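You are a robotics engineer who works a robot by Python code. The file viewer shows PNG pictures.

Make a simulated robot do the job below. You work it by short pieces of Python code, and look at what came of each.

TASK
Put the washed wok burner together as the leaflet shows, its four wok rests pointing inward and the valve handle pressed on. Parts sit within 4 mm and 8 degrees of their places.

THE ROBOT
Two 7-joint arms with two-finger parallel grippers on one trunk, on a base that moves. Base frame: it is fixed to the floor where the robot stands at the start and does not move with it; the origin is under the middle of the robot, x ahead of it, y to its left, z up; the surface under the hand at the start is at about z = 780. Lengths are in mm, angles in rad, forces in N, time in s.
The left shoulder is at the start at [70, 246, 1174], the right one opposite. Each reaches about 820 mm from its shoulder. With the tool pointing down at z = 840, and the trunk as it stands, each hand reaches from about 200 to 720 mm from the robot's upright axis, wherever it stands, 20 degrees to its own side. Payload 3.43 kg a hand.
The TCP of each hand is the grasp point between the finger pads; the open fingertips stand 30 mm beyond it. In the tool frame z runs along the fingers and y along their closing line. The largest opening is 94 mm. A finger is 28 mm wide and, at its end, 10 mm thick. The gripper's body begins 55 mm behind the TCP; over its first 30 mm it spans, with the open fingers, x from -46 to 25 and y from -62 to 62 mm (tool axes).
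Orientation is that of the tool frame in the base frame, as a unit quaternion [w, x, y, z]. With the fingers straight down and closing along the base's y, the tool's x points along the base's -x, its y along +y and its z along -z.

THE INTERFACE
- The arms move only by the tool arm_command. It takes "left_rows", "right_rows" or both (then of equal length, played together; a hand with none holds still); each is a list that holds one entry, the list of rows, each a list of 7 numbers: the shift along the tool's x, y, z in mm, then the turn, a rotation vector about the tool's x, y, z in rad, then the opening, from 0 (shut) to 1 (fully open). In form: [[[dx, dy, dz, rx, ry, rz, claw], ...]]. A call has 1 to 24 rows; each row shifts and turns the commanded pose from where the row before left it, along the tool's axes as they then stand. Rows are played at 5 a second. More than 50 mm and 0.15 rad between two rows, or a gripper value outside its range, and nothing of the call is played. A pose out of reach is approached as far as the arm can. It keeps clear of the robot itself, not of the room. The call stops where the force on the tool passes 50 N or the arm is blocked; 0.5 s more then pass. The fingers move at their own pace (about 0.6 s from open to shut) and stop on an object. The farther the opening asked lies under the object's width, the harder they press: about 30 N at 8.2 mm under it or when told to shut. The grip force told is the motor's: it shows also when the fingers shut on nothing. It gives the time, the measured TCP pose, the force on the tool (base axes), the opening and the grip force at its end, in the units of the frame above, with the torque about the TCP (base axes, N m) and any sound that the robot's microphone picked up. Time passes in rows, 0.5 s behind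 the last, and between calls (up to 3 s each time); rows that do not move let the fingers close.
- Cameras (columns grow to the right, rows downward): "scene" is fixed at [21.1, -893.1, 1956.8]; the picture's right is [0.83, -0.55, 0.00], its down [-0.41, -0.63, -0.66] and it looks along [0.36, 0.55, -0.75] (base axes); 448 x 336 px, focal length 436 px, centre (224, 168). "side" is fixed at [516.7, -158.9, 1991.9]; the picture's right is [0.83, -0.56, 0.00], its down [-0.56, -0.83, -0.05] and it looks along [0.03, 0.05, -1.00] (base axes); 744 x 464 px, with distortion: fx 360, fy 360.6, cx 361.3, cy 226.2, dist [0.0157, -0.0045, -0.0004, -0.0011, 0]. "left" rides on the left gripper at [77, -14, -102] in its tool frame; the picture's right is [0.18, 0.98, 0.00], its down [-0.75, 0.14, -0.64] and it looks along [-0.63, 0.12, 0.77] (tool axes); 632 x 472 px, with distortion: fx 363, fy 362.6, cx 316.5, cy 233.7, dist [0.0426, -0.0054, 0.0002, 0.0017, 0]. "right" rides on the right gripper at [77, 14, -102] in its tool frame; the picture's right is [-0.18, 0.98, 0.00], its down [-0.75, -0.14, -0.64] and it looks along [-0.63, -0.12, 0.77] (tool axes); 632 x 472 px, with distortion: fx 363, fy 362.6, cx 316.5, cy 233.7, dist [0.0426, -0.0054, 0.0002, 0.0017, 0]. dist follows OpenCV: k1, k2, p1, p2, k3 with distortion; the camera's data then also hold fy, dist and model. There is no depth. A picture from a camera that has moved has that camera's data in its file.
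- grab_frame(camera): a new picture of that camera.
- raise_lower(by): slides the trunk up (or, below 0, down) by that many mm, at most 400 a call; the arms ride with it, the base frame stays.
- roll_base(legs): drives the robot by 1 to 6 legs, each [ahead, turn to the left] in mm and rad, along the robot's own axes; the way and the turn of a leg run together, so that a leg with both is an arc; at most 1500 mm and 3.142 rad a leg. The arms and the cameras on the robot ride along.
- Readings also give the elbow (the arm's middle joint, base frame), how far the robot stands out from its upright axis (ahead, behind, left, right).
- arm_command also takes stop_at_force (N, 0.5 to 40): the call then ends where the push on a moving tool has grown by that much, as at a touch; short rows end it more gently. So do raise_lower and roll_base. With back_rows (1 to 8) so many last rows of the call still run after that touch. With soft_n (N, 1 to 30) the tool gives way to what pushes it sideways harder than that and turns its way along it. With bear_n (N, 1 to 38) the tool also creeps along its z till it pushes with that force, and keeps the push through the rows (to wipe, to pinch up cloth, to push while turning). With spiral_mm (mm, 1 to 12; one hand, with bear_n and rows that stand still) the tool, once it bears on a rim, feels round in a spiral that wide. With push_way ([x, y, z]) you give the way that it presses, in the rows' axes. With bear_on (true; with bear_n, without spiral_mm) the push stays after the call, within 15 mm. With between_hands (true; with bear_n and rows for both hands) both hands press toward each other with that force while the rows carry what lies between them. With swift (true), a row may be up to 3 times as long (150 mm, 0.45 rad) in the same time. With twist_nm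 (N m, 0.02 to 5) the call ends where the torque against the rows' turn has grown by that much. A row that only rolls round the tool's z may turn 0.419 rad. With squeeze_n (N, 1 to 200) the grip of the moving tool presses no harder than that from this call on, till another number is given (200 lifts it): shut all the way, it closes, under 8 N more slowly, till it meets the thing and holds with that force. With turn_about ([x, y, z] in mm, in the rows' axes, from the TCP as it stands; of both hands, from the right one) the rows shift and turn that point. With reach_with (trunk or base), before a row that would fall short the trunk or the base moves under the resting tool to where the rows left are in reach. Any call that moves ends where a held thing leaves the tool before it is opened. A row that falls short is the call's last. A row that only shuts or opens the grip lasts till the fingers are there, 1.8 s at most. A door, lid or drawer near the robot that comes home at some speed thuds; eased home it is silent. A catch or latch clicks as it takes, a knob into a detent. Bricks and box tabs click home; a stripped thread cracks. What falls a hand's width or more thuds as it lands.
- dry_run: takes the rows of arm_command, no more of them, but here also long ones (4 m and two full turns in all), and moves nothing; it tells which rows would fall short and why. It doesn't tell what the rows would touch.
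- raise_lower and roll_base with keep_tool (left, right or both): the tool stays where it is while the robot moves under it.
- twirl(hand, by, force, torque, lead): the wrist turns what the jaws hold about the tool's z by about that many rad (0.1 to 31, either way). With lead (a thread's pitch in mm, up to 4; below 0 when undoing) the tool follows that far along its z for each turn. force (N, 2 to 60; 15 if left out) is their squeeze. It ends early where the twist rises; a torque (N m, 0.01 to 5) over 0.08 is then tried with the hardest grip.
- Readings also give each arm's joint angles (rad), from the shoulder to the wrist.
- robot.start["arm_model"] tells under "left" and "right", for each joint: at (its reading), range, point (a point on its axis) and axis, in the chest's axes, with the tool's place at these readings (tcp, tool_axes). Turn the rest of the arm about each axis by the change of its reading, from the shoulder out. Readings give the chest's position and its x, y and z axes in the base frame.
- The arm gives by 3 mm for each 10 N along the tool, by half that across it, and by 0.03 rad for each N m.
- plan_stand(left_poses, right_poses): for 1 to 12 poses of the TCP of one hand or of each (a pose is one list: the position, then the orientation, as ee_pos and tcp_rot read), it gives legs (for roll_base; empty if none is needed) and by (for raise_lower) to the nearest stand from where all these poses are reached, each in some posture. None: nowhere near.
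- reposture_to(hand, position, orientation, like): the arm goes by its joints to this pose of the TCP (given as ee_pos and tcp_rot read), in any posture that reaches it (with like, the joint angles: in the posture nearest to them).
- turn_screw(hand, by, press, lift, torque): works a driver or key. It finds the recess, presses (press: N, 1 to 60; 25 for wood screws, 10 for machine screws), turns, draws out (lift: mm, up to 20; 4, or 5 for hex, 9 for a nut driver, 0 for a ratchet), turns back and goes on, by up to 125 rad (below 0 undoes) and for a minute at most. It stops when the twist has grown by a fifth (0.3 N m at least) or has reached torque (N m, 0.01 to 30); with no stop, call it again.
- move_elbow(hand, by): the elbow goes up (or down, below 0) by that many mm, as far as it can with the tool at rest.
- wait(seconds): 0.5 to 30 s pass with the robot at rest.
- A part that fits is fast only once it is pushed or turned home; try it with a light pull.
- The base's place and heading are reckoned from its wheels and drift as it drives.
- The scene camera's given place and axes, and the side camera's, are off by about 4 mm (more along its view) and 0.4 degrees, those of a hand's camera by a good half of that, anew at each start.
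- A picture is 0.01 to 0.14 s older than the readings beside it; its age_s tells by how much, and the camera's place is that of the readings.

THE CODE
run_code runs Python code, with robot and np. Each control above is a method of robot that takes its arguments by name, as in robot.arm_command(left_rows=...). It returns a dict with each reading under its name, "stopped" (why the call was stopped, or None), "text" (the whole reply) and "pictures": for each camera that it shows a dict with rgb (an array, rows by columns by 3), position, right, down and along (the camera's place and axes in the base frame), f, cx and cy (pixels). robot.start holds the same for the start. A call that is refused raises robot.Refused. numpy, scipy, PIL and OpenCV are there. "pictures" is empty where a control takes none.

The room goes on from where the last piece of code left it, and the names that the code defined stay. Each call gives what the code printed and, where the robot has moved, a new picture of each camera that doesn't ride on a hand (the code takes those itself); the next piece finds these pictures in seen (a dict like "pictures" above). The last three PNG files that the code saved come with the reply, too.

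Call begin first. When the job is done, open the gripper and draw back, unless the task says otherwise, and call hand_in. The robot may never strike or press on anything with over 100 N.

Request:
begin()

```text
The code runs in /workdir/runs/start0.
time_s: 0.0
left_ee_pos: [418.4, 256.2, 1061.1]
left_tcp_rot: [0.0, 0.0, 1.0, 0.0]
left_contact_force: [0.1, 0.6, -0.3]
left_torque: [0.0, -0.02, 0.02]
left_gripper_width: 93.9
left_gripper_force: 0.0
left_joint angles: [2.96, -0.119, -0.079, 2.129, 0.44, -0.988, 0.089]
left_elbow: [149.5, 214.3, 1451.8]
right_ee_pos: [401.2, -131.7, 1106.9]
right_tcp_rot: [0.0, 0.0, 1.0, 0.0]
right_contact_force: [0.4, 0.2, -0.7]
right_torque: [-0.02, -0.02, 0.01]
right_gripper_width: 94.2
right_gripper_force: 0.0
right_joint angles: [2.44, 0.717, 1.026, 2.065, 1.67, 1.651, -2.529]
right_elbow: [234.3, -418.6, 1345.0]
trunk travel left (down, up): [-754.0, 86.0]
robot x, y, heading: [2.8, 2.6, 0.004]
stands out: [470.0, 272.0, 318.0, 492.0]
chest position: [-0.2, 0.2, 1173.8]
chest axes: [[1.0, 0.0, -0.0001], [0.0, 1.0, 0.0], [0.0001, 0.0, 1.0]]
at 0 s; pictures: scene, side
```

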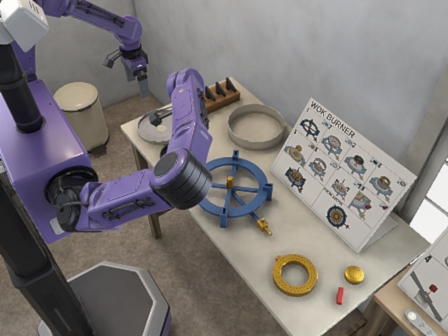

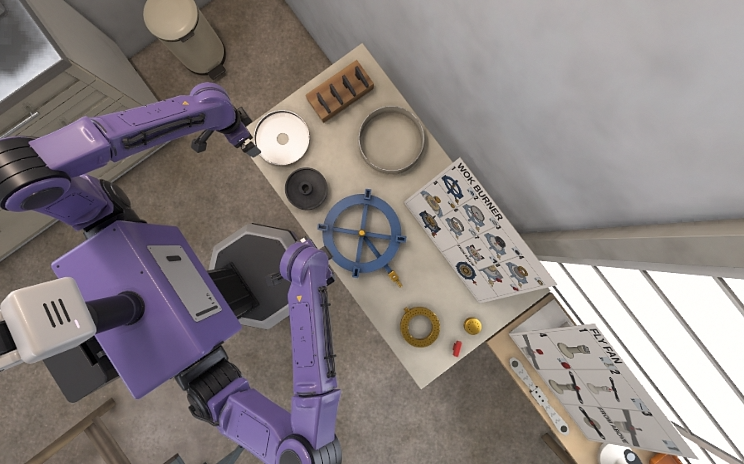

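```python
import cv2, json
from PIL import Image
print(robot.start.keys())
print(json.dumps(robot.start['arm_model'],default=str))
def save(img,name,scale=1,crop=None):
    if crop is not None:
        x0,y0,x1,y1=crop; img=img[y0:y1,x0:x1]
    img=np.ascontiguousarray(img)
    if scale!=1: img=cv2.resize(img,None,fx=scale,fy=scale,interpolation=cv2.INTER_CUBIC)
    Image.fromarray(img).save(name)
def grab(c):
    r=robot.grab_frame(camera=c)
    return r['pictures'][c]
P={c:grab(c) for c in ['left','right','side','scene']}
for c in P: print(c,{k:v for k,v in P[c].items() if k!='rgb'})
save(P['left']['rgb'],'l.png',1.5); save(P['right']['rgb'],'r.png',1.5); save(P['side']['rgb'],'s.png',3,(230,30,580,400))
```

```text
dict_keys(['stopped', 'text', 'time_s', 'left_ee_pos', 'left_tcp_rot', 'left_contact_force', 'left_torque', 'left_gripper_width', 'left_gripper_force', 'left_joint angles', 'left_elbow', 'right_ee_pos', 'right_tcp_rot', 'right_contact_force', 'right_torque', 'right_gripper_width', 'right_gripper_force', 'right_joint angles', 'right_elbow', 'trunk travel left (down, up)', 'robot x, y, heading', 'stands out', 'chest position', 'chest axes', 'pictures', 'arm_model'])
{"left": {"at": [2.96008, -0.11938, -0.07889, 2.13, 0.4393, -0.98768, 0.08901], "range": [[-1.15192, 2.96706], [-0.40143, 2.56563], [-2.56563, 2.56563], [0.03491, 2.51327], [-2.86234, 2.86234], [-2.86234, 2.86234], [-3.00197, 3.00197]], "point": [[69.9, 177.1, 0.1], [69.9, 246.3, 0.1], [85.4, 236.0, 84.9], [150.9, 214.1, 277.8], [249.8, 226.2, 228.7], [417.5, 255.7, 78.0], [417.5, 255.7, 23.0]], "axis": [[0.0, -1.0, 0.0], [-0.9836, 0.0, 0.1804], [-0.1791, 0.1191, -0.9766], [-0.056, 0.9898, 0.131], [-0.7376, -0.1294, 0.6627], [-0.0772, -0.8624, 0.5004], [-0.0005, 0.0003, 1.0]], "slides": [false, false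, false, false, false, false, false], "tcp": [417.6, 255.6, -112.0], "tool_axes": [[-1.0, 0.0, -0.0005], [0.0, 1.0, -0.0003], [0.0005, -0.0003, -1.0]]}, "right": {"at": [2.4398, 0.71646, 1.02643, 2.06455, 1.67098, 1.65178, -2.52881], "range": [[-1.15192, 2.96706], [-0.40143, 2.56563], [-2.56563, 2.56563], [0.03491, 2.51327], [-2.86234, 2.86234], [-2.86234, 2.86234], [-3.00197, 3.00197]], "point": [[69.9, -177.0, 0.1], [69.9, -246.2, 0.1], [112.1, -303.3, 50.1], [233.3, -417.3, 169.7], [303.4, -331.2, 165.8], [402.8, -131.3, 122.7], [402.8, -131.2, 67.7]], "axis": [[0.0, -1.0, 0.0], [0.7638, 0.0, -0.6455], [0.4868, -0.6567, 0.576], [-0.4339, 0.3906, 0.8119], [0.437, 0.8793, -0.1895], [-0.4979, 0.7085, -0.5002], [0.0001, 0.0001, -1.0]], "slides": [false, false, false, false, false, false, false], "tcp": [402.8, -131.2, -67.3], "tool_axes": [[-1.0, 0.0001, -0.0001], [0.0001, 1.0, 0.0001], [0.0001, 0.0001, -1.0]]}}
left {'position': array([ 341.5,  242.3, 1163.8]), 'right': array([-1.840e-01,  9.829e-01, -3.000e-04]), 'down': array([0.7536, 0.1412, 0.642 ]), 'along': array([ 0.631 ,  0.1179, -0.7668]), 'f': 363.0, 'cx': 316.5, 'cy': 233.7, 'fy': 362.6, 'dist': array([ 0.0426, -0.0054,  0.0002,  0.0017,  0.    ]), 'model': 'radial', 'age_s': 0.034}
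right {'position': array([ 323.8, -115.3, 1208.9]), 'right': array([1.857e-01, 9.826e-01, 5.000e-04]), 'down': array([ 0.7537, -0.1427,  0.6416]), 'along': array([ 0.6305, -0.1188, -0.767 ]), 'f': 363.0, 'cx': 316.5, 'cy': 233.7, 'fy': 362.6, 'dist': array([ 0.0426, -0.0054,  0.0002,  0.0017,  0.    ]), 'model': 'radial', 'age_s': 0.02}
side {'position': array([ 516.7, -158.9, 1991.9]), 'right': array([ 0.8306, -0.5569,  0.    ]), 'down': array([-0.5561, -0.8293, -0.0545]), 'along': array([ 0.0303,  0.0452, -0.9985]), 'f': 360.0, 'cx': 361.3, 'cy': 226.2, 'fy': 360.6, 'dist': array([ 0.0157, -0.0045, -0.0004, -0.0011,  0.    ]), 'model': 'radial', 'age_s': 0.018}
scene {'position': array([  21.1, -893.1, 1956.8]), 'right': array([ 0.8348, -0.5506,  0.    ]), 'down': array([-0.4122, -0.6251, -0.6628]), 'along': array([ 0.3649,  0.5533, -0.7488]), 'f': 435.6, 'cx': 224.0, 'cy': 168.0, 'age_s': 0.035}
at 0 s; pictures: l.png, r.png, s.png
```

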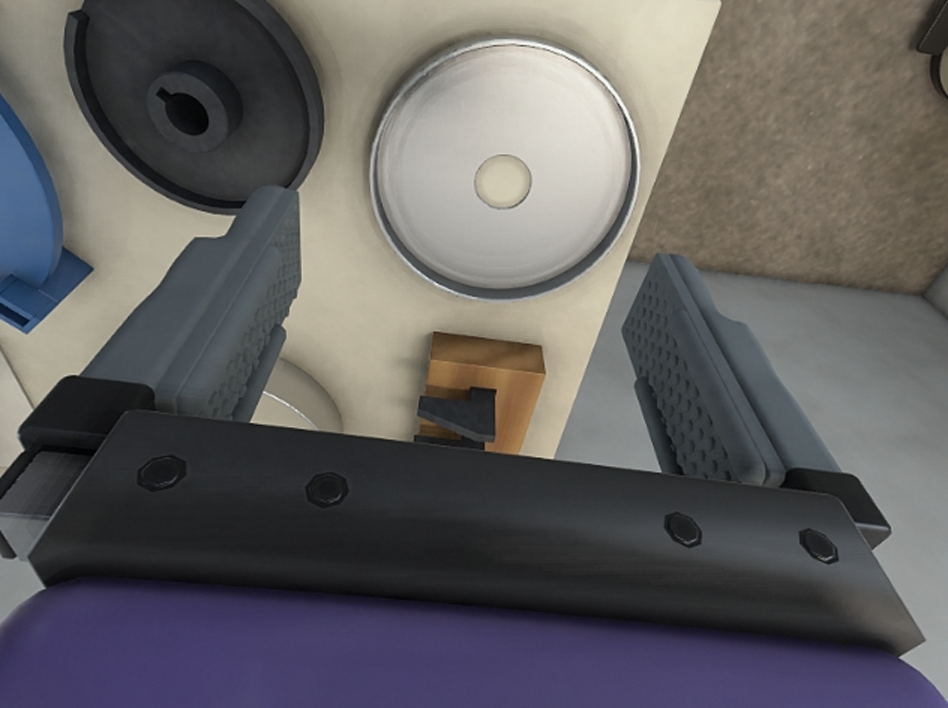

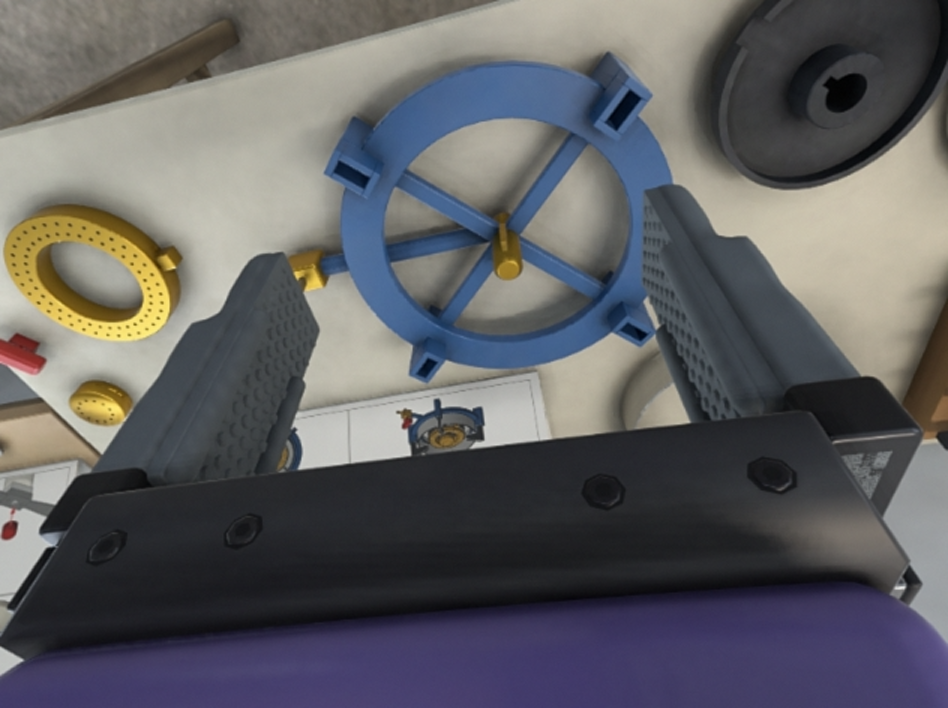

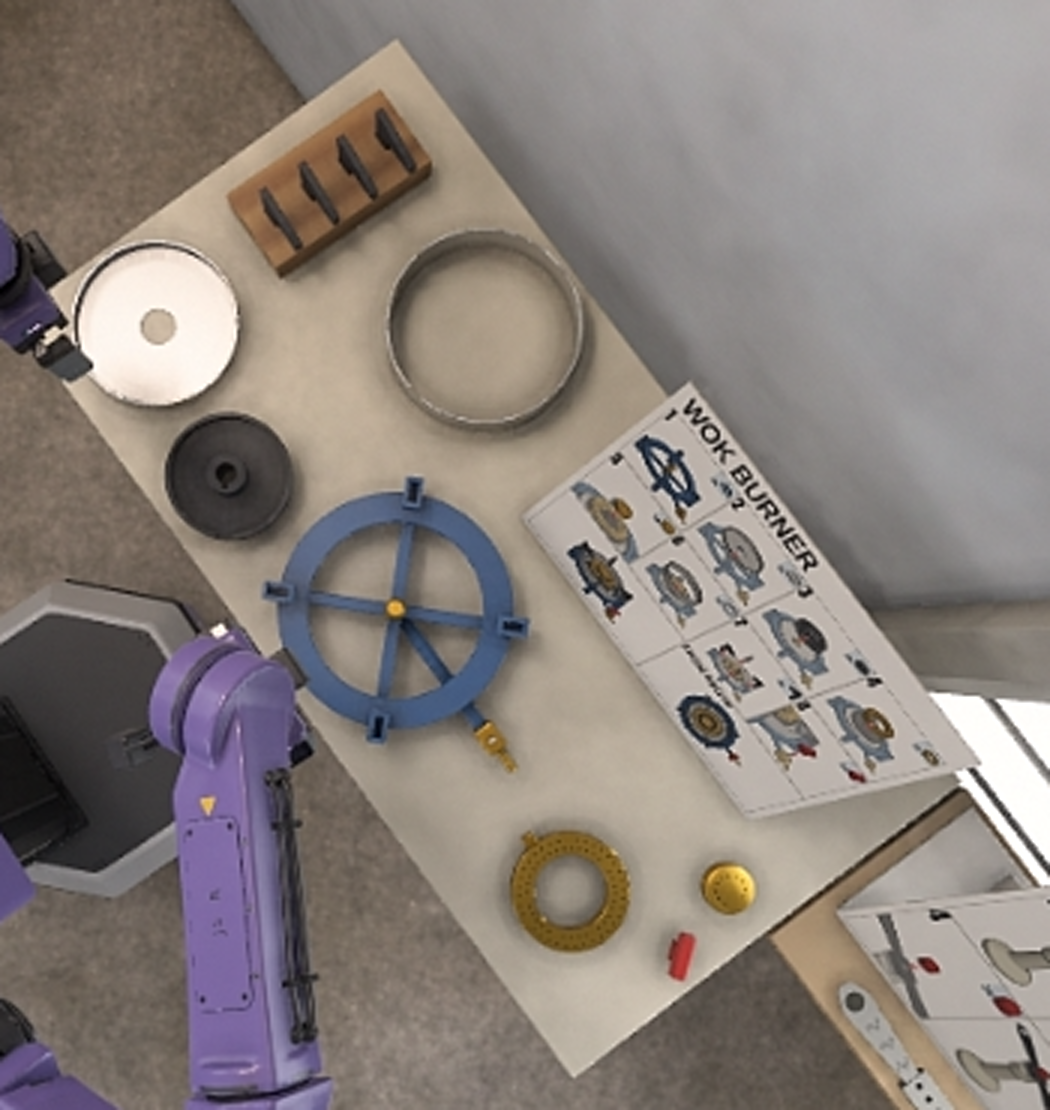

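```python
from scipy.spatial.transform import Rotation as Rot
np.set_printoptions(precision=2,suppress=True,linewidth=160)
S=dict(robot.start)
def upd(r):
    global S
    for k,v in r.items():
        if k!='pictures': S[k]=v
    return r
def q2R(q): return Rot.from_quat([q[1],q[2],q[3],q[0]]).as_matrix()
def R2q(R):
    q=Rot.from_matrix(R).as_quat(); return [float(q[3]),float(q[0]),float(q[1]),float(q[2])]
def pose(h): return np.array(S[h+'_ee_pos'],float), q2R(S[h+'_tcp_rot'])
def camK(p):
    return np.array([[p['f'],0,p['cx']],[0,p.get('fy',p['f']),p['cy']],[0,0,1.]]), np.array(p.get('dist',np.zeros(5)),float)
def camR(p):
    M=np.array([p['right'],p['down'],p['along']],float).T
    u,s,vt=np.linalg.svd(M); return u@vt
def ray(p,uv):
    K,d=camK(p)
    n=cv2.undistortPoints(np.array(uv,float).reshape(-1,1,2),K,d).reshape(-1,2)
    v=np.c_[n,np.ones(len(n))]@camR(p).T
    return v/np.linalg.norm(v,axis=1)[:,None]
def onz(p,uv,z):
    v=ray(p,uv); o=np.array(p['position'],float)
    r=o+v*((z-o[2])/v[:,2])[:,None]
    return r[0] if np.ndim(uv)==1 else r
def proj(p,X):
    K,d=camK(p); X=np.array(X,float)
    Y=(X.reshape(-1,3)-np.array(p['position']))@camR(p)
    uv=cv2.projectPoints(Y,np.zeros(3),np.zeros(3),K,d)[0].reshape(-1,2)
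    return uv[0] if X.ndim==1 else uv
def tri(obs):
    A=np.zeros((3,3));b=np.zeros(3)
    for p,uv in obs:
        v=ray(p,uv)[0]; M=np.eye(3)-np.outer(v,v); A+=M; b+=M@np.array(p['position'])
    X=np.linalg.solve(A,b)
    return X,[np.round(proj(p,X)-np.array(uv),1).tolist() for p,uv in obs]
sd=P['side']; sc=P['scene']
def s3(u,v): return (230+u/3,30+v/3)
for n,uv,z in [('frame',s3(396,608),850),('tray',s3(157,325),785),('bowl',s3(228,475),800),('wind',s3(485,326),820),('ring',s3(570,890),795),('cap',s3(728,887),795),('handle',s3(682,955),795),('valve',s3(492,740),820),('rest1',s3(282,217),840),('rest4',s3(396,140),840),('tc1',s3(398,40),780),('tc2',s3(575,1076),780),('tc3',s3(965,790),780),('tc4',s3(45,295),780)]:
    print(n,onz(sd,uv,z))
for a,b in [(s3(524,517),(270,170)),(s3(692,381),(311,97)),(s3(979,767),(418,177)),(s3(748,817),(357,252))]:
    print(tri([(sd,a),(sc,b)]))
save(sc['rgb'],'sc.png',4,(110,60,448,336))
```

```text
frame [ 541.8  -125.45  850.  ]
tray [496.88 292.65 785.  ]
bowl [470.15 102.43 800.  ]
wind [796.45  78.21 820.  ]
ring [ 529.59 -485.27  795.  ]
cap [ 674.73 -578.5   795.  ]
handle [ 591.57 -610.36  795.  ]
valve [ 549.27 -300.33  820.  ]
rest1 [675.54 295.89 840.  ]
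rest4 [825.91 297.75 840.  ]
tc1 [909.21 417.39 780.  ]
tc2 [ 421.35 -657.39  780.  ]
tc3 [ 955.45 -642.56  780.  ]
tc4 [410.1  393.75 780.  ]
(array([ 723.56, -120.91,  780.43]), [[1.2, 0.0], [-1.1, 0.1]])
(array([ 872.55, -112.53, 1041.1 ]), [[1.6, -0.1], [-1.3, 0.2]])
(array([ 889.99, -535.1 , 1038.3 ]), [[3.1, 0.3], [-2.7, 0.7]])
(array([ 742.25, -536.  ,  780.28]), [[1.3, 0.1], [-1.4, 0.2]])
at 0 s; pictures: sc.png
```

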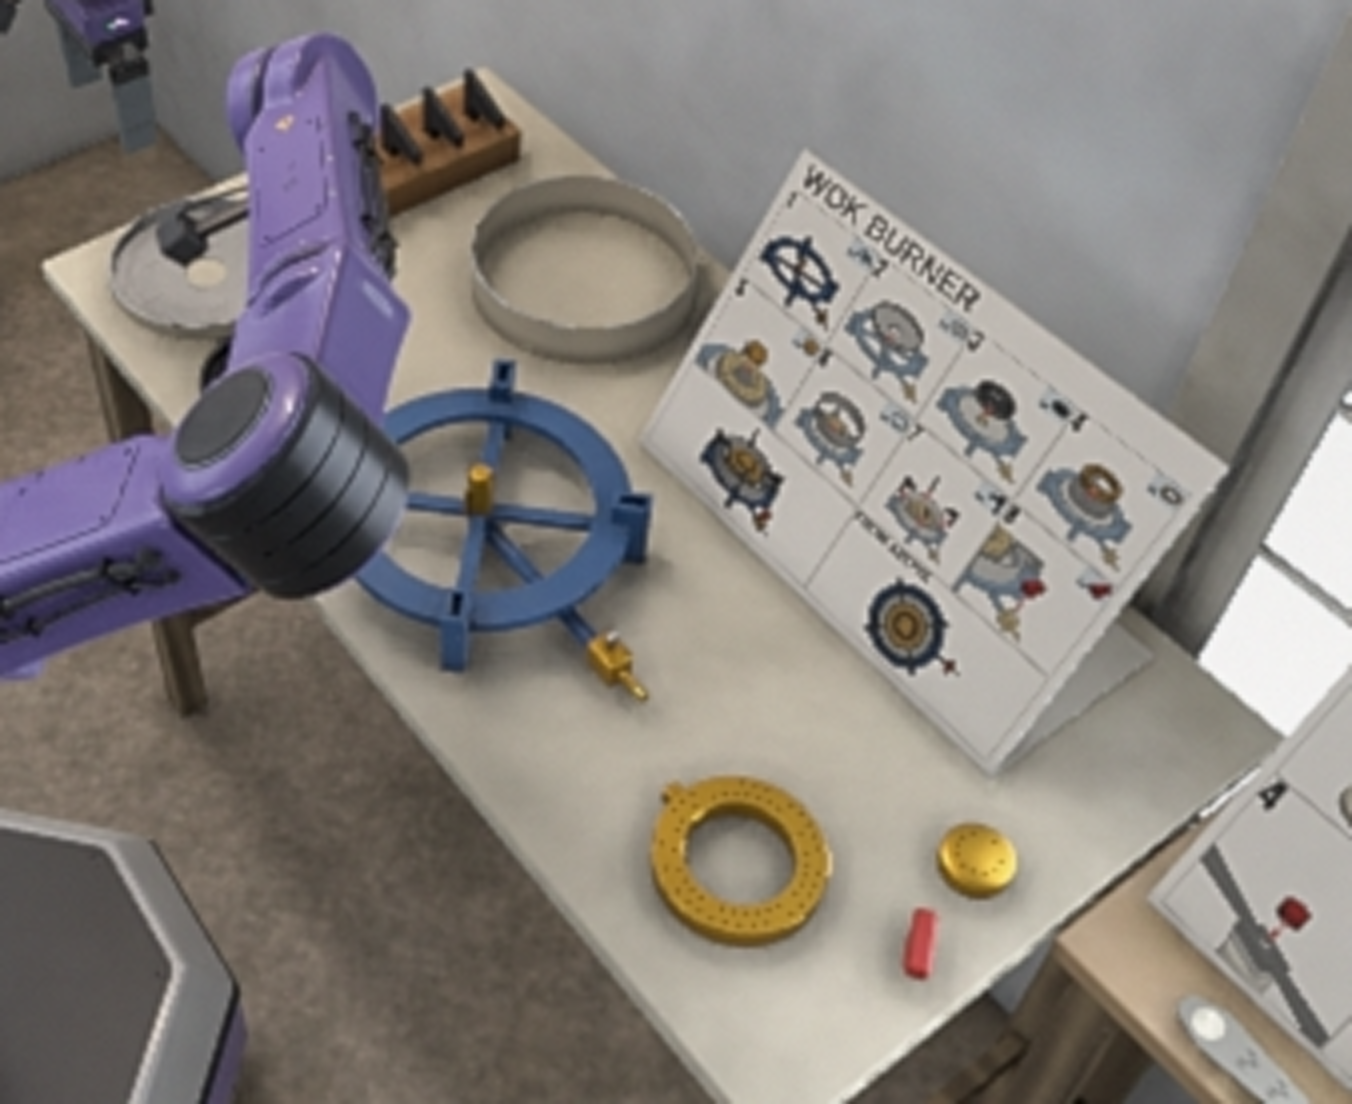

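```python
CL={'left':1.0,'right':1.0}
def Rdown(yaw_deg=0,pitch_deg=0,roll_deg=0):
    # yaw about base z; pitch tilts fingers forward (toward +x at yaw 0)
    R0=np.array([[-1,0,0],[0,1,0],[0,0,-1.]])
    return Rot.from_euler('z',yaw_deg,degrees=True).as_matrix()@Rot.from_euler('y',-pitch_deg,degrees=True).as_matrix()@Rot.from_euler('x',roll_deg,degrees=True).as_matrix()@R0
def mkrows(p0,R0,p1,R1,claw,step=40,astep=0.13,nmin=1):
    rv=Rot.from_matrix(R0.T@R1).as_rotvec()
    n=int(max(nmin,np.ceil(np.linalg.norm(p1-p0)/step),np.ceil(np.linalg.norm(rv)/astep)))
    rows=[];R=R0.copy();dR=Rot.from_rotvec(rv/n).as_matrix()
    for i in range(n):
        d=R.T@((p1-p0)/n)
        rows.append([float(x) for x in d]+[float(x) for x in rv/n]+[float(claw)])
        R=R@dR
    return rows
def yawof(R): 
    y=R[:,1]; return np.degrees(np.arctan2(-y[0],y[1]))
def st(h,r=None):
    p,R=pose(h)
    print(h,'t',S['time_s'],'pos',p,'yaw %.1f'%yawof(R),'z',np.round(R[:,2],3).tolist(),'F',S[h+'_contact_force'],'T',S[h+'_torque'],'w',S[h+'_gripper_width'],'gf',S[h+'_gripper_force'],'stopped:',S.get('stopped'))
    if r is not None:
        for l in r['text'].split('\n'):
            if not any(l.startswith(k) for k in ['time_s','left_','right_','trunk travel','robot x','stands out','chest']): print('   |',l)
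def cmd(h,rows,**kw):
    r=upd(robot.arm_command(**{h+'_rows':[rows]},**kw)); return r
def go(h,p1=None,R1=None,claw=None,step=40,astep=0.13,quiet=False,nmin=1,hold=0,**kw):
    p0,R0=pose(h)
    p1=p0 if p1 is None else np.array(p1,float); R1=R0 if R1 is None else R1
    if claw is not None: CL[h]=claw
    rows=mkrows(p0,R0,p1,R1,CL[h],step,astep,nmin)+[[0,0,0,0,0,0,float(CL[h])]]*hold
    for i in range(0,len(rows),24):
        r=cmd(h,rows[i:i+24],**kw)
        if r['stopped']: break
    if not quiet: st(h,r)
    return r
def dry(h,*poses):
    p0,R0=pose(h); rows=[]
    for p1,R1 in poses:
        p1=np.array(p1,float)
        rows+=mkrows(p0,R0,p1,R1,CL[h],step=200,astep=0.6); p0,R0=p1,R1
    r=robot.dry_run(**{h+'_rows':[rows]}); print(r['text']); return r
Rl=Rdown(0,40)
cam=np.array([500,-326,1100.]); tcp=cam-Rl@np.array([77,14,-102.])
print(tcp)
dry('right',(tcp,Rl))
```

```text
[ 624.55 -340.   1071.36]
every row is in reach
at 0 s; pictures: scene, side
```

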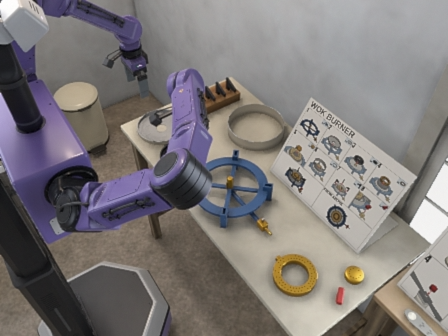

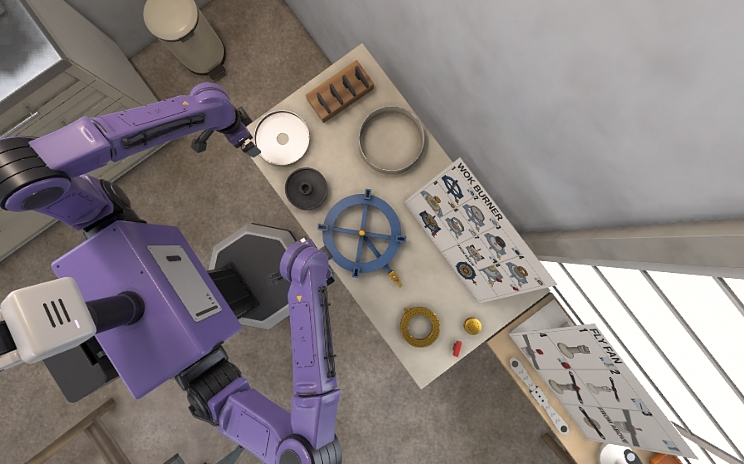

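```python
go('right',tcp+np.array([0,0,20]),Rl)
p=grab('right'); LF=[p]
save(p['rgb'][::-1,::-1],'r.png',2)
```

```text
right t 2.2 pos [ 627.8 -338.1 1091.9] yaw 0.1 z [0.643, 0.003, -0.766] F [0.6, -0.5, -0.1] T [-0.04, 0.0, -0.03] w 94.2 gf 0.1 stopped: None
   | right joints allow a turn about the tool's z of: [5.76, -0.349]
at 2 s; pictures: scene, side, r.png
```

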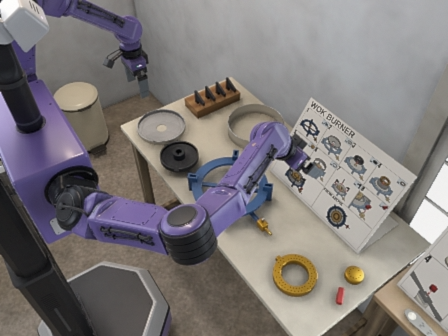

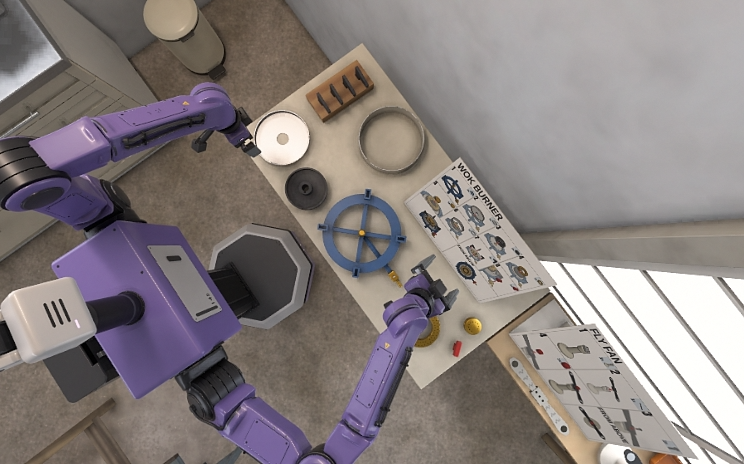

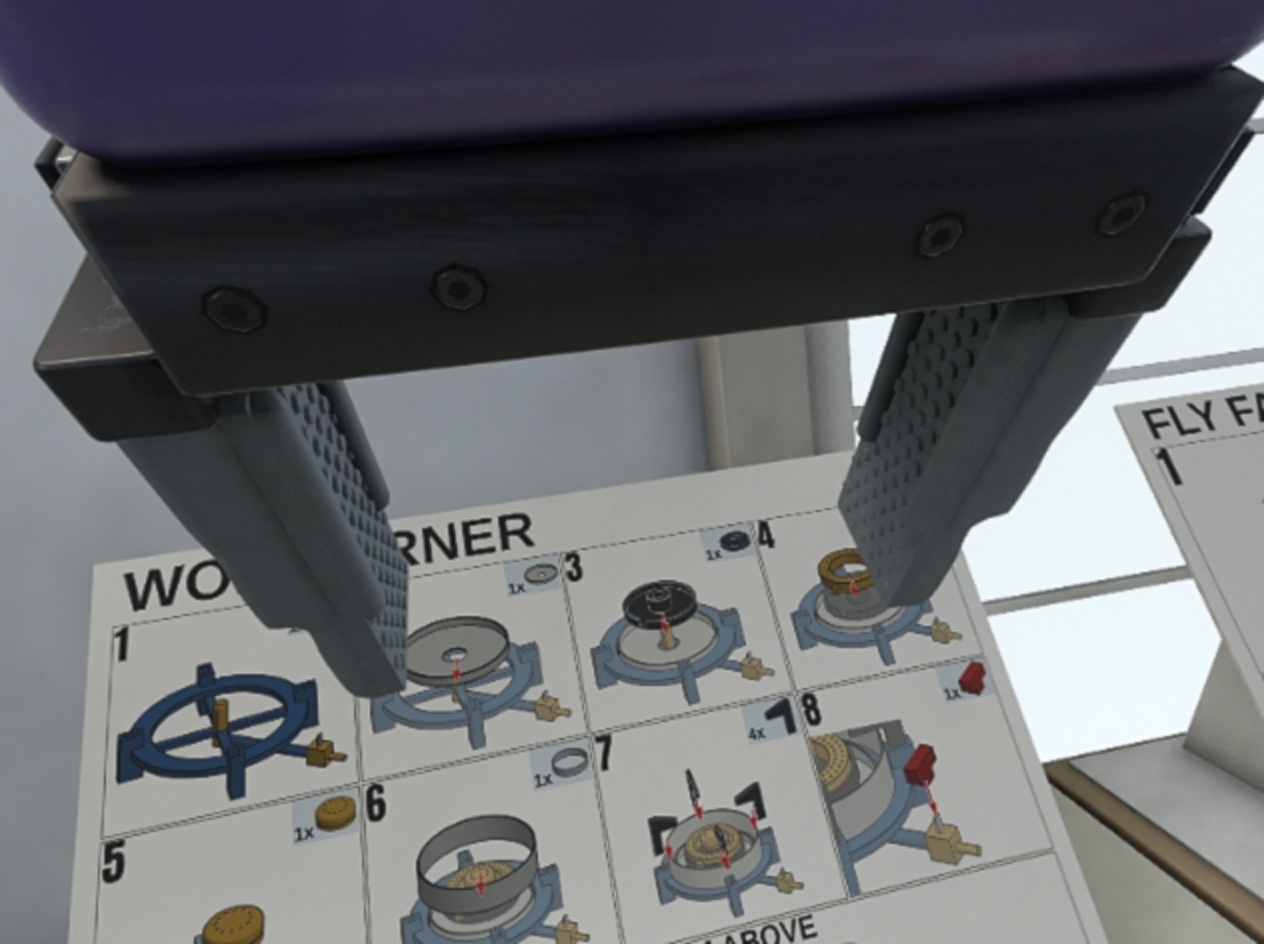

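```python
L0=np.array([724,-121,780.]); Lu=np.array([18,-415,0.]); Lu/=np.linalg.norm(Lu)
Lv=np.array([148,8,261.]); Lv-=Lu*(Lv@Lu); Lv/=np.linalg.norm(Lv); Ln=np.cross(Lu,Lv); print(Ln)
def rect(p,O,U,V,u0,u1,v0,v1,s):
    us=np.arange(u0,u1,1/s); vs=np.arange(v1,v0,-1/s)
    X=O+us[None,:,None]*U+vs[:,None,None]*V
    Y=(X-np.array(p['position']))@camR(p)
    K,d=camK(p)
    x=Y[...,0]/Y[...,2]; y=Y[...,1]/Y[...,2]; r2=x*x+y*y; f=1+d[0]*r2+d[1]*r2*r2
    xd=x*f+2*d[2]*x*y+d[3]*(r2+2*x*x); yd=y*f+d[2]*(r2+2*y*y)+2*d[3]*x*y
    return cv2.remap(p['rgb'],(K[0,0]*xd+K[0,2]).astype(np.float32),(K[1,1]*yd+K[1,2]).astype(np.float32),cv2.INTER_CUBIC)
CAMT={'right':np.array([77,14,-102.]),'left':np.array([77,-14,-102.])}
def lookpose(h,X,dist,R,tilt=22):
    sy=-0.06 if h=='right' else 0.06
    v=np.array([-np.sin(np.radians(tilt)),sy,np.cos(np.radians(tilt))]); v/=np.linalg.norm(v)
    cam=np.array(X)-R@v*dist
    return cam-R@CAMT[h]
views=[(105,215),(310,215),(310,120)]
ps=[lookpose('right',L0+Lu*u+Lv*v,225,Rl,18) for u,v in views]
for q in ps: print(q,(q-L0)@Ln)
dry('right',*[(q,Rl) for q in ps])
```

```text
[-0.87 -0.04  0.49]
[ 768.7  -221.83 1057.34] 101.91404921169735
[ 777.58 -426.63 1057.34] 101.91404921169735
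[ 730.71 -428.67  974.73] 101.91404921169746
right hand would fall short: row 3, 4 (row 3: joint 7 at its end (1 is at the shoulder); short by 99.0 mm and 0.0 rad; another posture of the arm reaches the last pose; with reach_with the robot looks for a place from which the rows are in reach)
at 2 s; pictures: scene, side
```

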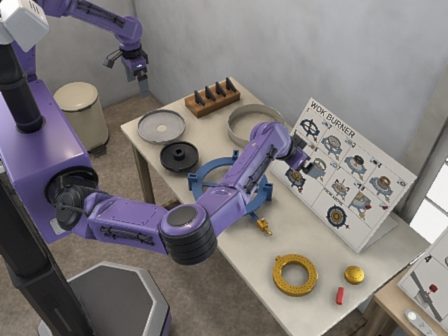

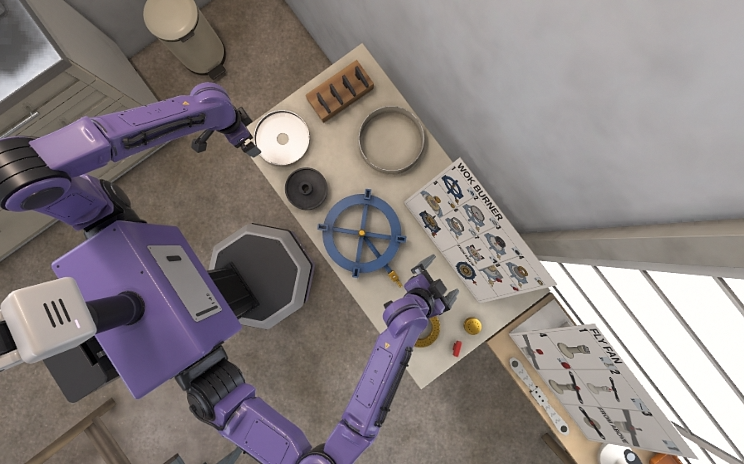

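```python
from scipy.optimize import least_squares
AM=robot.start['arm_model']
def fk(h,q,chest=None,pts=False):
    m=AM[h]; R=np.eye(3); t=np.zeros(3); out=[]
    for i in range(7):
        a=np.array(m['axis'][i]); a=a/np.linalg.norm(a); p=np.array(m['point'][i])
        out.append(R@p+t)
        Ri=Rot.from_rotvec(a*(q[i]-m['at'][i])).as_matrix()
        t=R@(p-Ri@p)+t; R=R@Ri
    cp,cR=chest if chest is not None else (np.array(S['chest position']),np.array(S['chest axes']).T)
    tp=cR@(R@np.array(m['tcp'])+t)+cp; TR=cR@R@np.array(m['tool_axes']).T
    if pts: return tp,TR,np.array([cR@o+cp for o in out])
    return tp,TR
for h in ['left','right']:
    print(S[h+'_joint angles'],fk(h,S[h+'_joint angles'])[0],pose(h)[0])
def ik(h,p,R,q0,chest=None,wm=0.3):
    rg=np.array(AM[h]['range']); mid=rg.mean(1); half=(rg[:,1]-rg[:,0])/2
    def f(q):
        tp,TR=fk(h,q,chest)
        return np.r_[(tp-p),200*Rot.from_matrix(TR@R.T).as_rotvec(),wm*((q-mid)/half)**3*5]
    s=least_squares(f,np.clip(q0,rg[:,0]+1e-3,rg[:,1]-1e-3),bounds=(rg[:,0],rg[:,1]),max_nfev=60)
    e=np.linalg.norm(s.fun[:6]); return s.x,e,np.min(np.minimum(s.x-rg[:,0],rg[:,1]-s.x))
q=np.array(S['right_joint angles']); q2=q.copy(); q2[4]-=np.pi; q2[5]*=-1; q2[6]+=np.pi
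for pp,RR in [(pose('right')[0],Rl)]+[(x,Rl) for x in ps]+[([540,-125,900],Rdown(0)),([530,-485,850],Rdown(0)),([675,-578,820],Rdown(0))]:
    print(ik('right',np.array(pp),RR,q), ik('right',np.array(pp),RR,q2))
print(S['chest position'],S['trunk travel left (down, up)'])
```

```text
[2.96, -0.119, -0.079, 2.129, 0.44, -0.988, 0.089] [ 417.95  255.67 1061.96] [ 418.6  256.1 1060.9]
[2.32, 1.042, 0.813, 1.74, 1.19, 1.007, -2.683] [ 626.99 -338.94 1090.96] [ 627.8 -338.1 1091.9]
(array([ 2.26,  1.06,  0.89,  1.74,  1.15,  1.05, -2.7 ]), np.float64(0.013258836326868416), np.float64(0.30276551295912)) (array([ 1.97,  1.13,  1.26,  1.74, -1.49, -1.2 ,  1.02]), np.float64(0.000947912378363782), np.float64(0.7776094082697942))
(array([ 1.9 ,  0.41,  0.99,  0.99,  1.44,  0.91, -2.75]), np.float64(0.019851106670524376), np.float64(0.255283806635775)) (array([ 1.89,  0.42,  1.01,  0.99, -1.24, -0.92,  0.88]), np.float64(0.00046493668813531554), np.float64(0.8198157954207244))
(array([ 1.9 ,  0.69,  0.93,  0.92,  1.57,  0.75, -3.  ]), np.float64(28.376184475332046), np.float64(1.2161893714335292e-09)) (array([ 1.82,  0.57,  0.92,  0.61, -0.73, -0.9 ,  0.15]), np.float64(0.00482511216056673), np.float64(0.5701641244576942))
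(array([ 1.83,  0.82,  0.92,  1.08,  1.57,  0.65, -3.  ]), np.float64(6.43057712313051), np.float64(3.920952451608173e-11)) (array([ 1.84,  0.8 ,  0.88,  1.04, -1.11, -0.65,  0.36]), np.float64(0.0004673947499759449), np.float64(1.005589631224892))
(array([ 1.82,  0.47,  1.  ,  1.53,  1.46,  1.34, -2.58]), np.float64(0.009903099553470308), np.float64(0.4194112713448592)) (array([ 1.85,  0.45,  0.95,  1.53, -0.9 , -1.3 ,  1.29]), np.float64(0.0006152538981054695), np.float64(0.8489920671597133))
(array([ 2.08,  0.97,  0.4 ,  1.49,  1.57,  0.97, -3.  ]), np.float64(37.21286808091459), np.float64(1.787237025041577e-11)) (array([ 1.84,  1.04,  0.74,  1.29, -0.89, -1.24,  0.44]), np.float64(0.001487347660253929), np.float64(1.1230789016581038))
(array([ 1.61,  0.76,  0.71,  0.87,  1.57,  0.82, -3.  ]), np.float64(106.74893124839143), np.float64(6.675904273834021e-11)) (array([ 1.37,  0.55,  0.7 ,  0.19, -0.3 , -1.23, -0.1 ]), np.float64(61.58349260849721), np.float64(0.15583796650951373))
[-0.0, 0.2, 1173.8] [-754.0, 86.0]
at 2 s; pictures: none, as the robot has not moved
```

```python
go('right',[500,-338,1110],Rdown(0,30))
qq,e,m=ik('right',np.array([500,-338,1110.]),Rdown(0,30),q2); print(qq,e,m)
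r=upd(robot.reposture_to(hand='right',position=[500,-338,1110],orientation=R2q(Rdown(0,30)),like=[float(x) for x in qq])); st('right',r); print(S['right_joint angles'])
dry('right',*[(x,Rl) for x in ps])
```

```text
right t 3.6 pos [ 498.1 -338.9 1107.6] yaw 0.1 z [0.504, 0.006, -0.864] F [-0.6, 0.0, 0.2] T [-0.01, 0.02, 0.02] w 94.2 gf 0.0 stopped: None
   | right joints allow a turn about the tool's z of: [5.934, -0.175]
[ 2.03  1.42  1.39  2.11 -1.21 -1.64  1.2 ] 0.004139955393356507 0.4053962331797907
right t 8.1 pos [ 500.7 -339.1 1109.8] yaw 0.2 z [0.497, 0.006, -0.868] F [-0.3, 0.1, -1.0] T [0.02, 0.0, 0.04] w 94.2 gf 0.0 stopped: None
[2.154, 1.414, 1.267, 2.105, -1.201, -1.62, 1.185]
every row is in reach
at 8 s; pictures: scene, side
```

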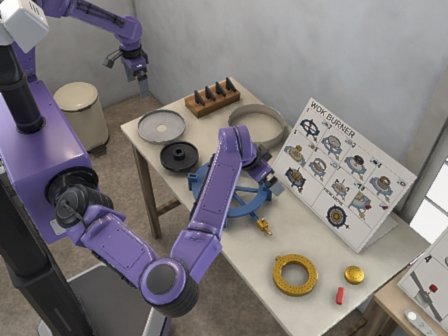

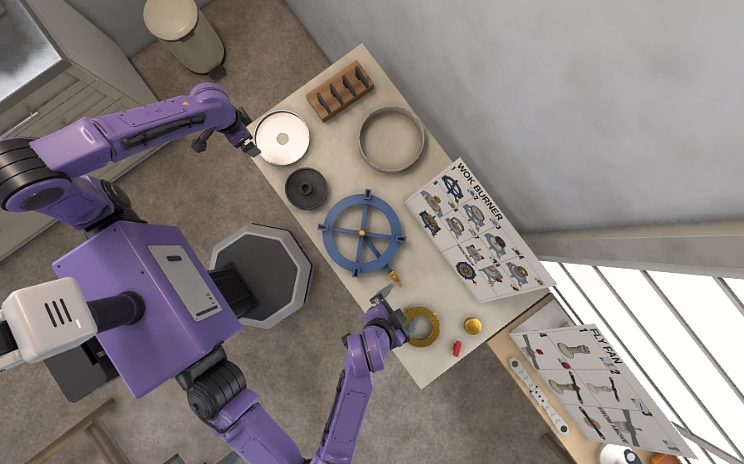

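```python
for i,((u,v),x) in enumerate(zip(views,ps)):
    go('right',x,Rl,hold=1)
    p=grab('right'); LF.append(p)
    save(rect(p,L0,Lu,Lv,u-120,u+120,v-75,v+75,5),f'lf{i}.png')
```

```text
right t 10.4 pos [ 769.6 -222.4 1058.1] yaw -0.3 z [0.646, -0.005, -0.763] F [0.1, 0.1, 0.2] T [-0.02, -0.03, 0.02] w 94.2 gf 0.1 stopped: None
   | right joints allow a turn about the tool's z of: [2.094, -3.84]
right t 12.2 pos [ 776.4 -426.5 1057.2] yaw -0.0 z [0.646, -0.002, -0.763] F [0.5, 0.2, -0.4] T [-0.01, 0.0, 0.01] w 94.2 gf 0.1 stopped: None
   | right joints allow a turn about the tool's z of: [2.793, -3.316]
right t 13.4 pos [ 730.7 -428.4  975.9] yaw 0.3 z [0.639, 0.003, -0.769] F [0.0, -0.7, -0.3] T [0.02, 0.01, 0.01] w 94.2 gf 0.0 stopped: None
   | right joints allow a turn about the tool's z of: [2.618, -3.316]
at 13 s; pictures: scene, side, lf0.png, lf1.png, lf2.png
```

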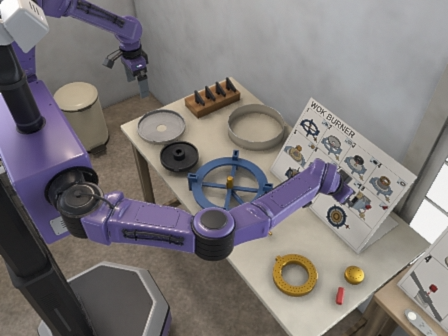

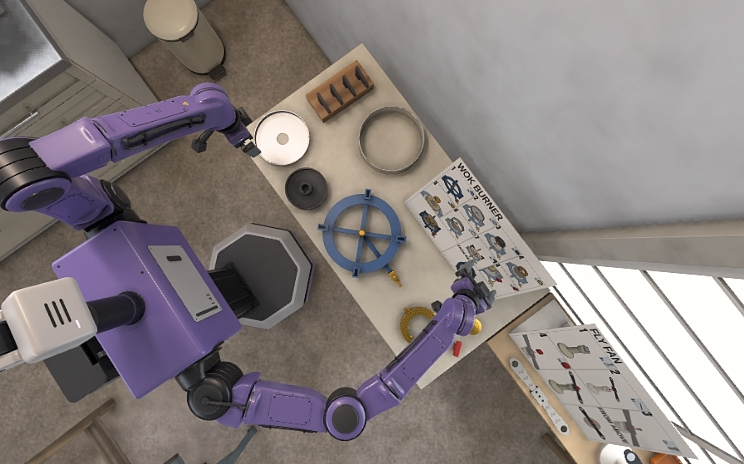

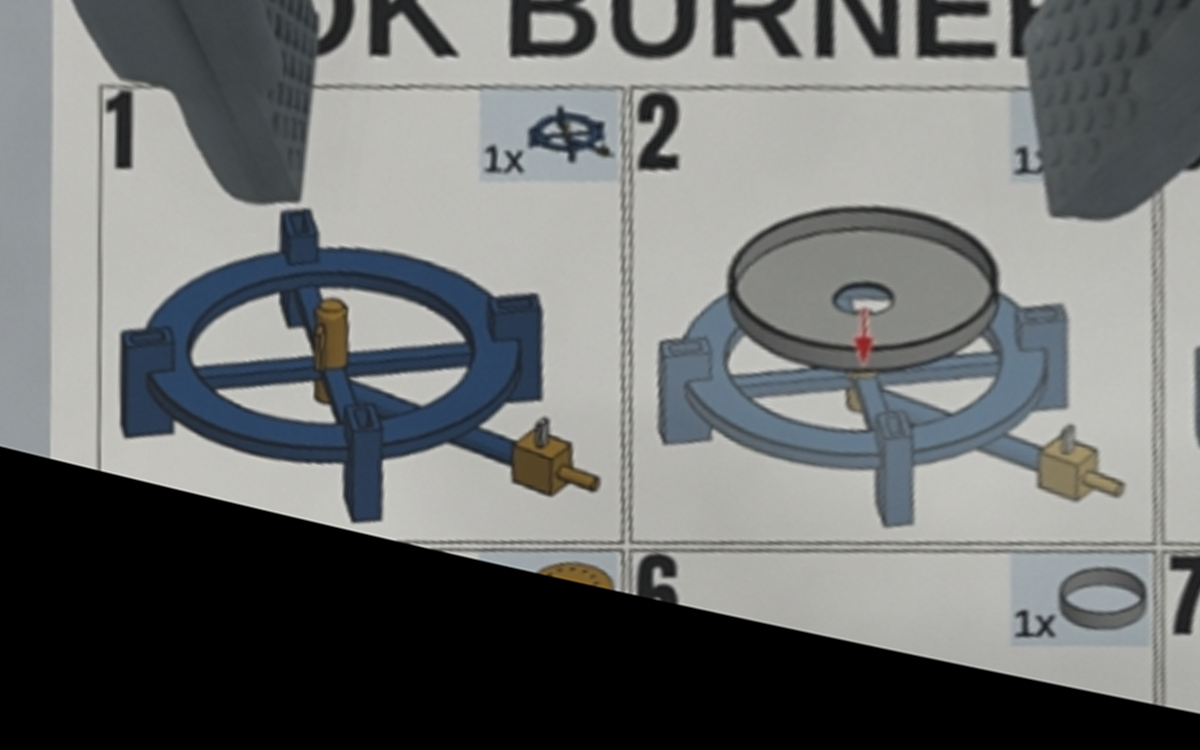

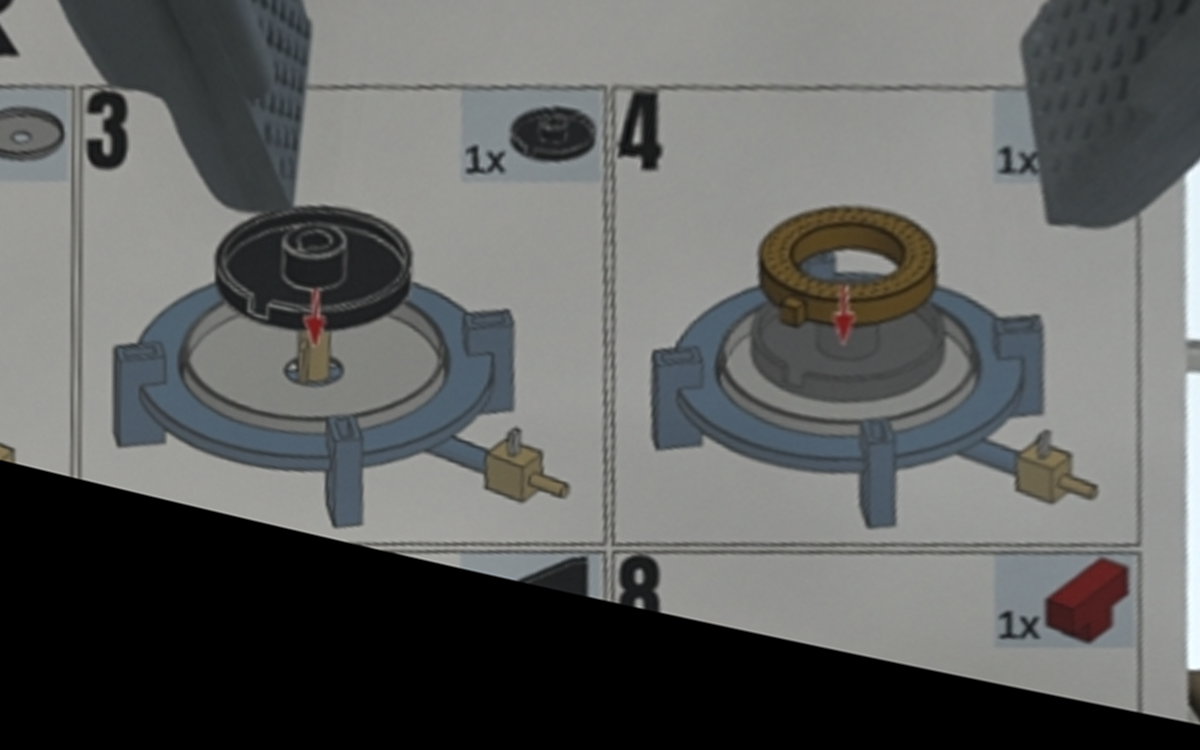

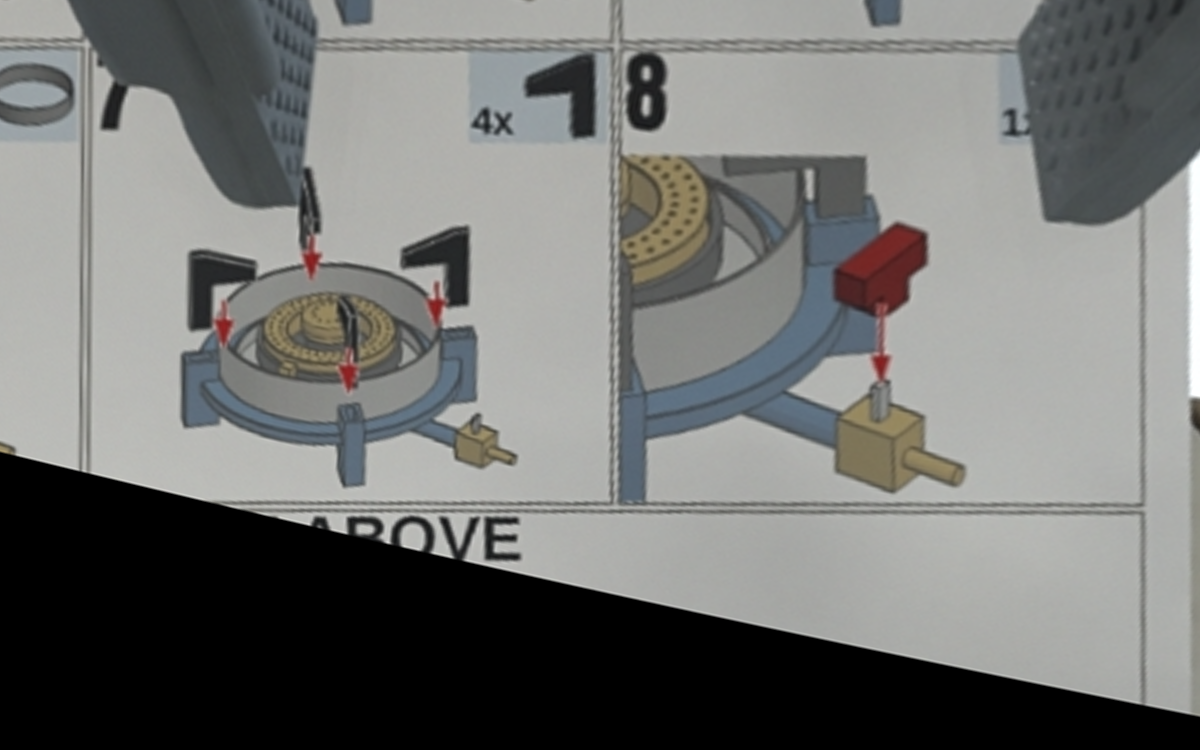

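```python
R2=Rdown(0,25)
v2=[(310,35,R2),(105,35,R2),(105,125,Rl)]
ps2=[lookpose('right',L0+Lu*u+Lv*v,225,R,18) for u,v,R in v2]
for q in ps2: print(q,(q-L0)@Ln)
for i,((u,v,R),x) in enumerate(zip(v2,ps2)):
    r=go('right',x,R,hold=1)
    if r['stopped']: break
    p=grab('right'); LF.append(p)
    save(rect(p,L0,Lu,Lv,u-120,u+120,v-60,v+75,5),f'lf{i}.png')
```

```text
[ 714.42 -430.48  914.79] 86.54529531617248
[ 705.53 -225.68  914.79] 86.54529531617248
[ 724.3  -223.75  979.07] 101.91404921169745
right t 14.6 pos [ 714.  -430.3  913.8] yaw -0.2 z [0.424, -0.003, -0.906] F [0.8, -0.3, -0.3] T [0.05, -0.03, 0.01] w 94.2 gf 0.1 stopped: None
   | right joints allow a turn about the tool's z of: [2.618, -3.316]
right t 16.5 pos [ 704.6 -226.   914.3] yaw -0.2 z [0.424, -0.003, -0.906] F [0.2, -0.3, 0.8] T [0.02, -0.01, 0.02] w 94.2 gf 0.0 stopped: None
   | right joints allow a turn about the tool's z of: [2.094, -3.84]
right t 17.8 pos [ 725.1 -223.   979.1] yaw 0.2 z [0.641, 0.001, -0.767] F [0.2, 0.3, 0.0] T [-0.01, 0.01, 0.01] w 94.2 gf 0.0 stopped: None
   | right joints allow a turn about the tool's z of: [1.92, -4.014]
at 18 s; pictures: scene, side, lf0.png, lf1.png, lf2.png
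```

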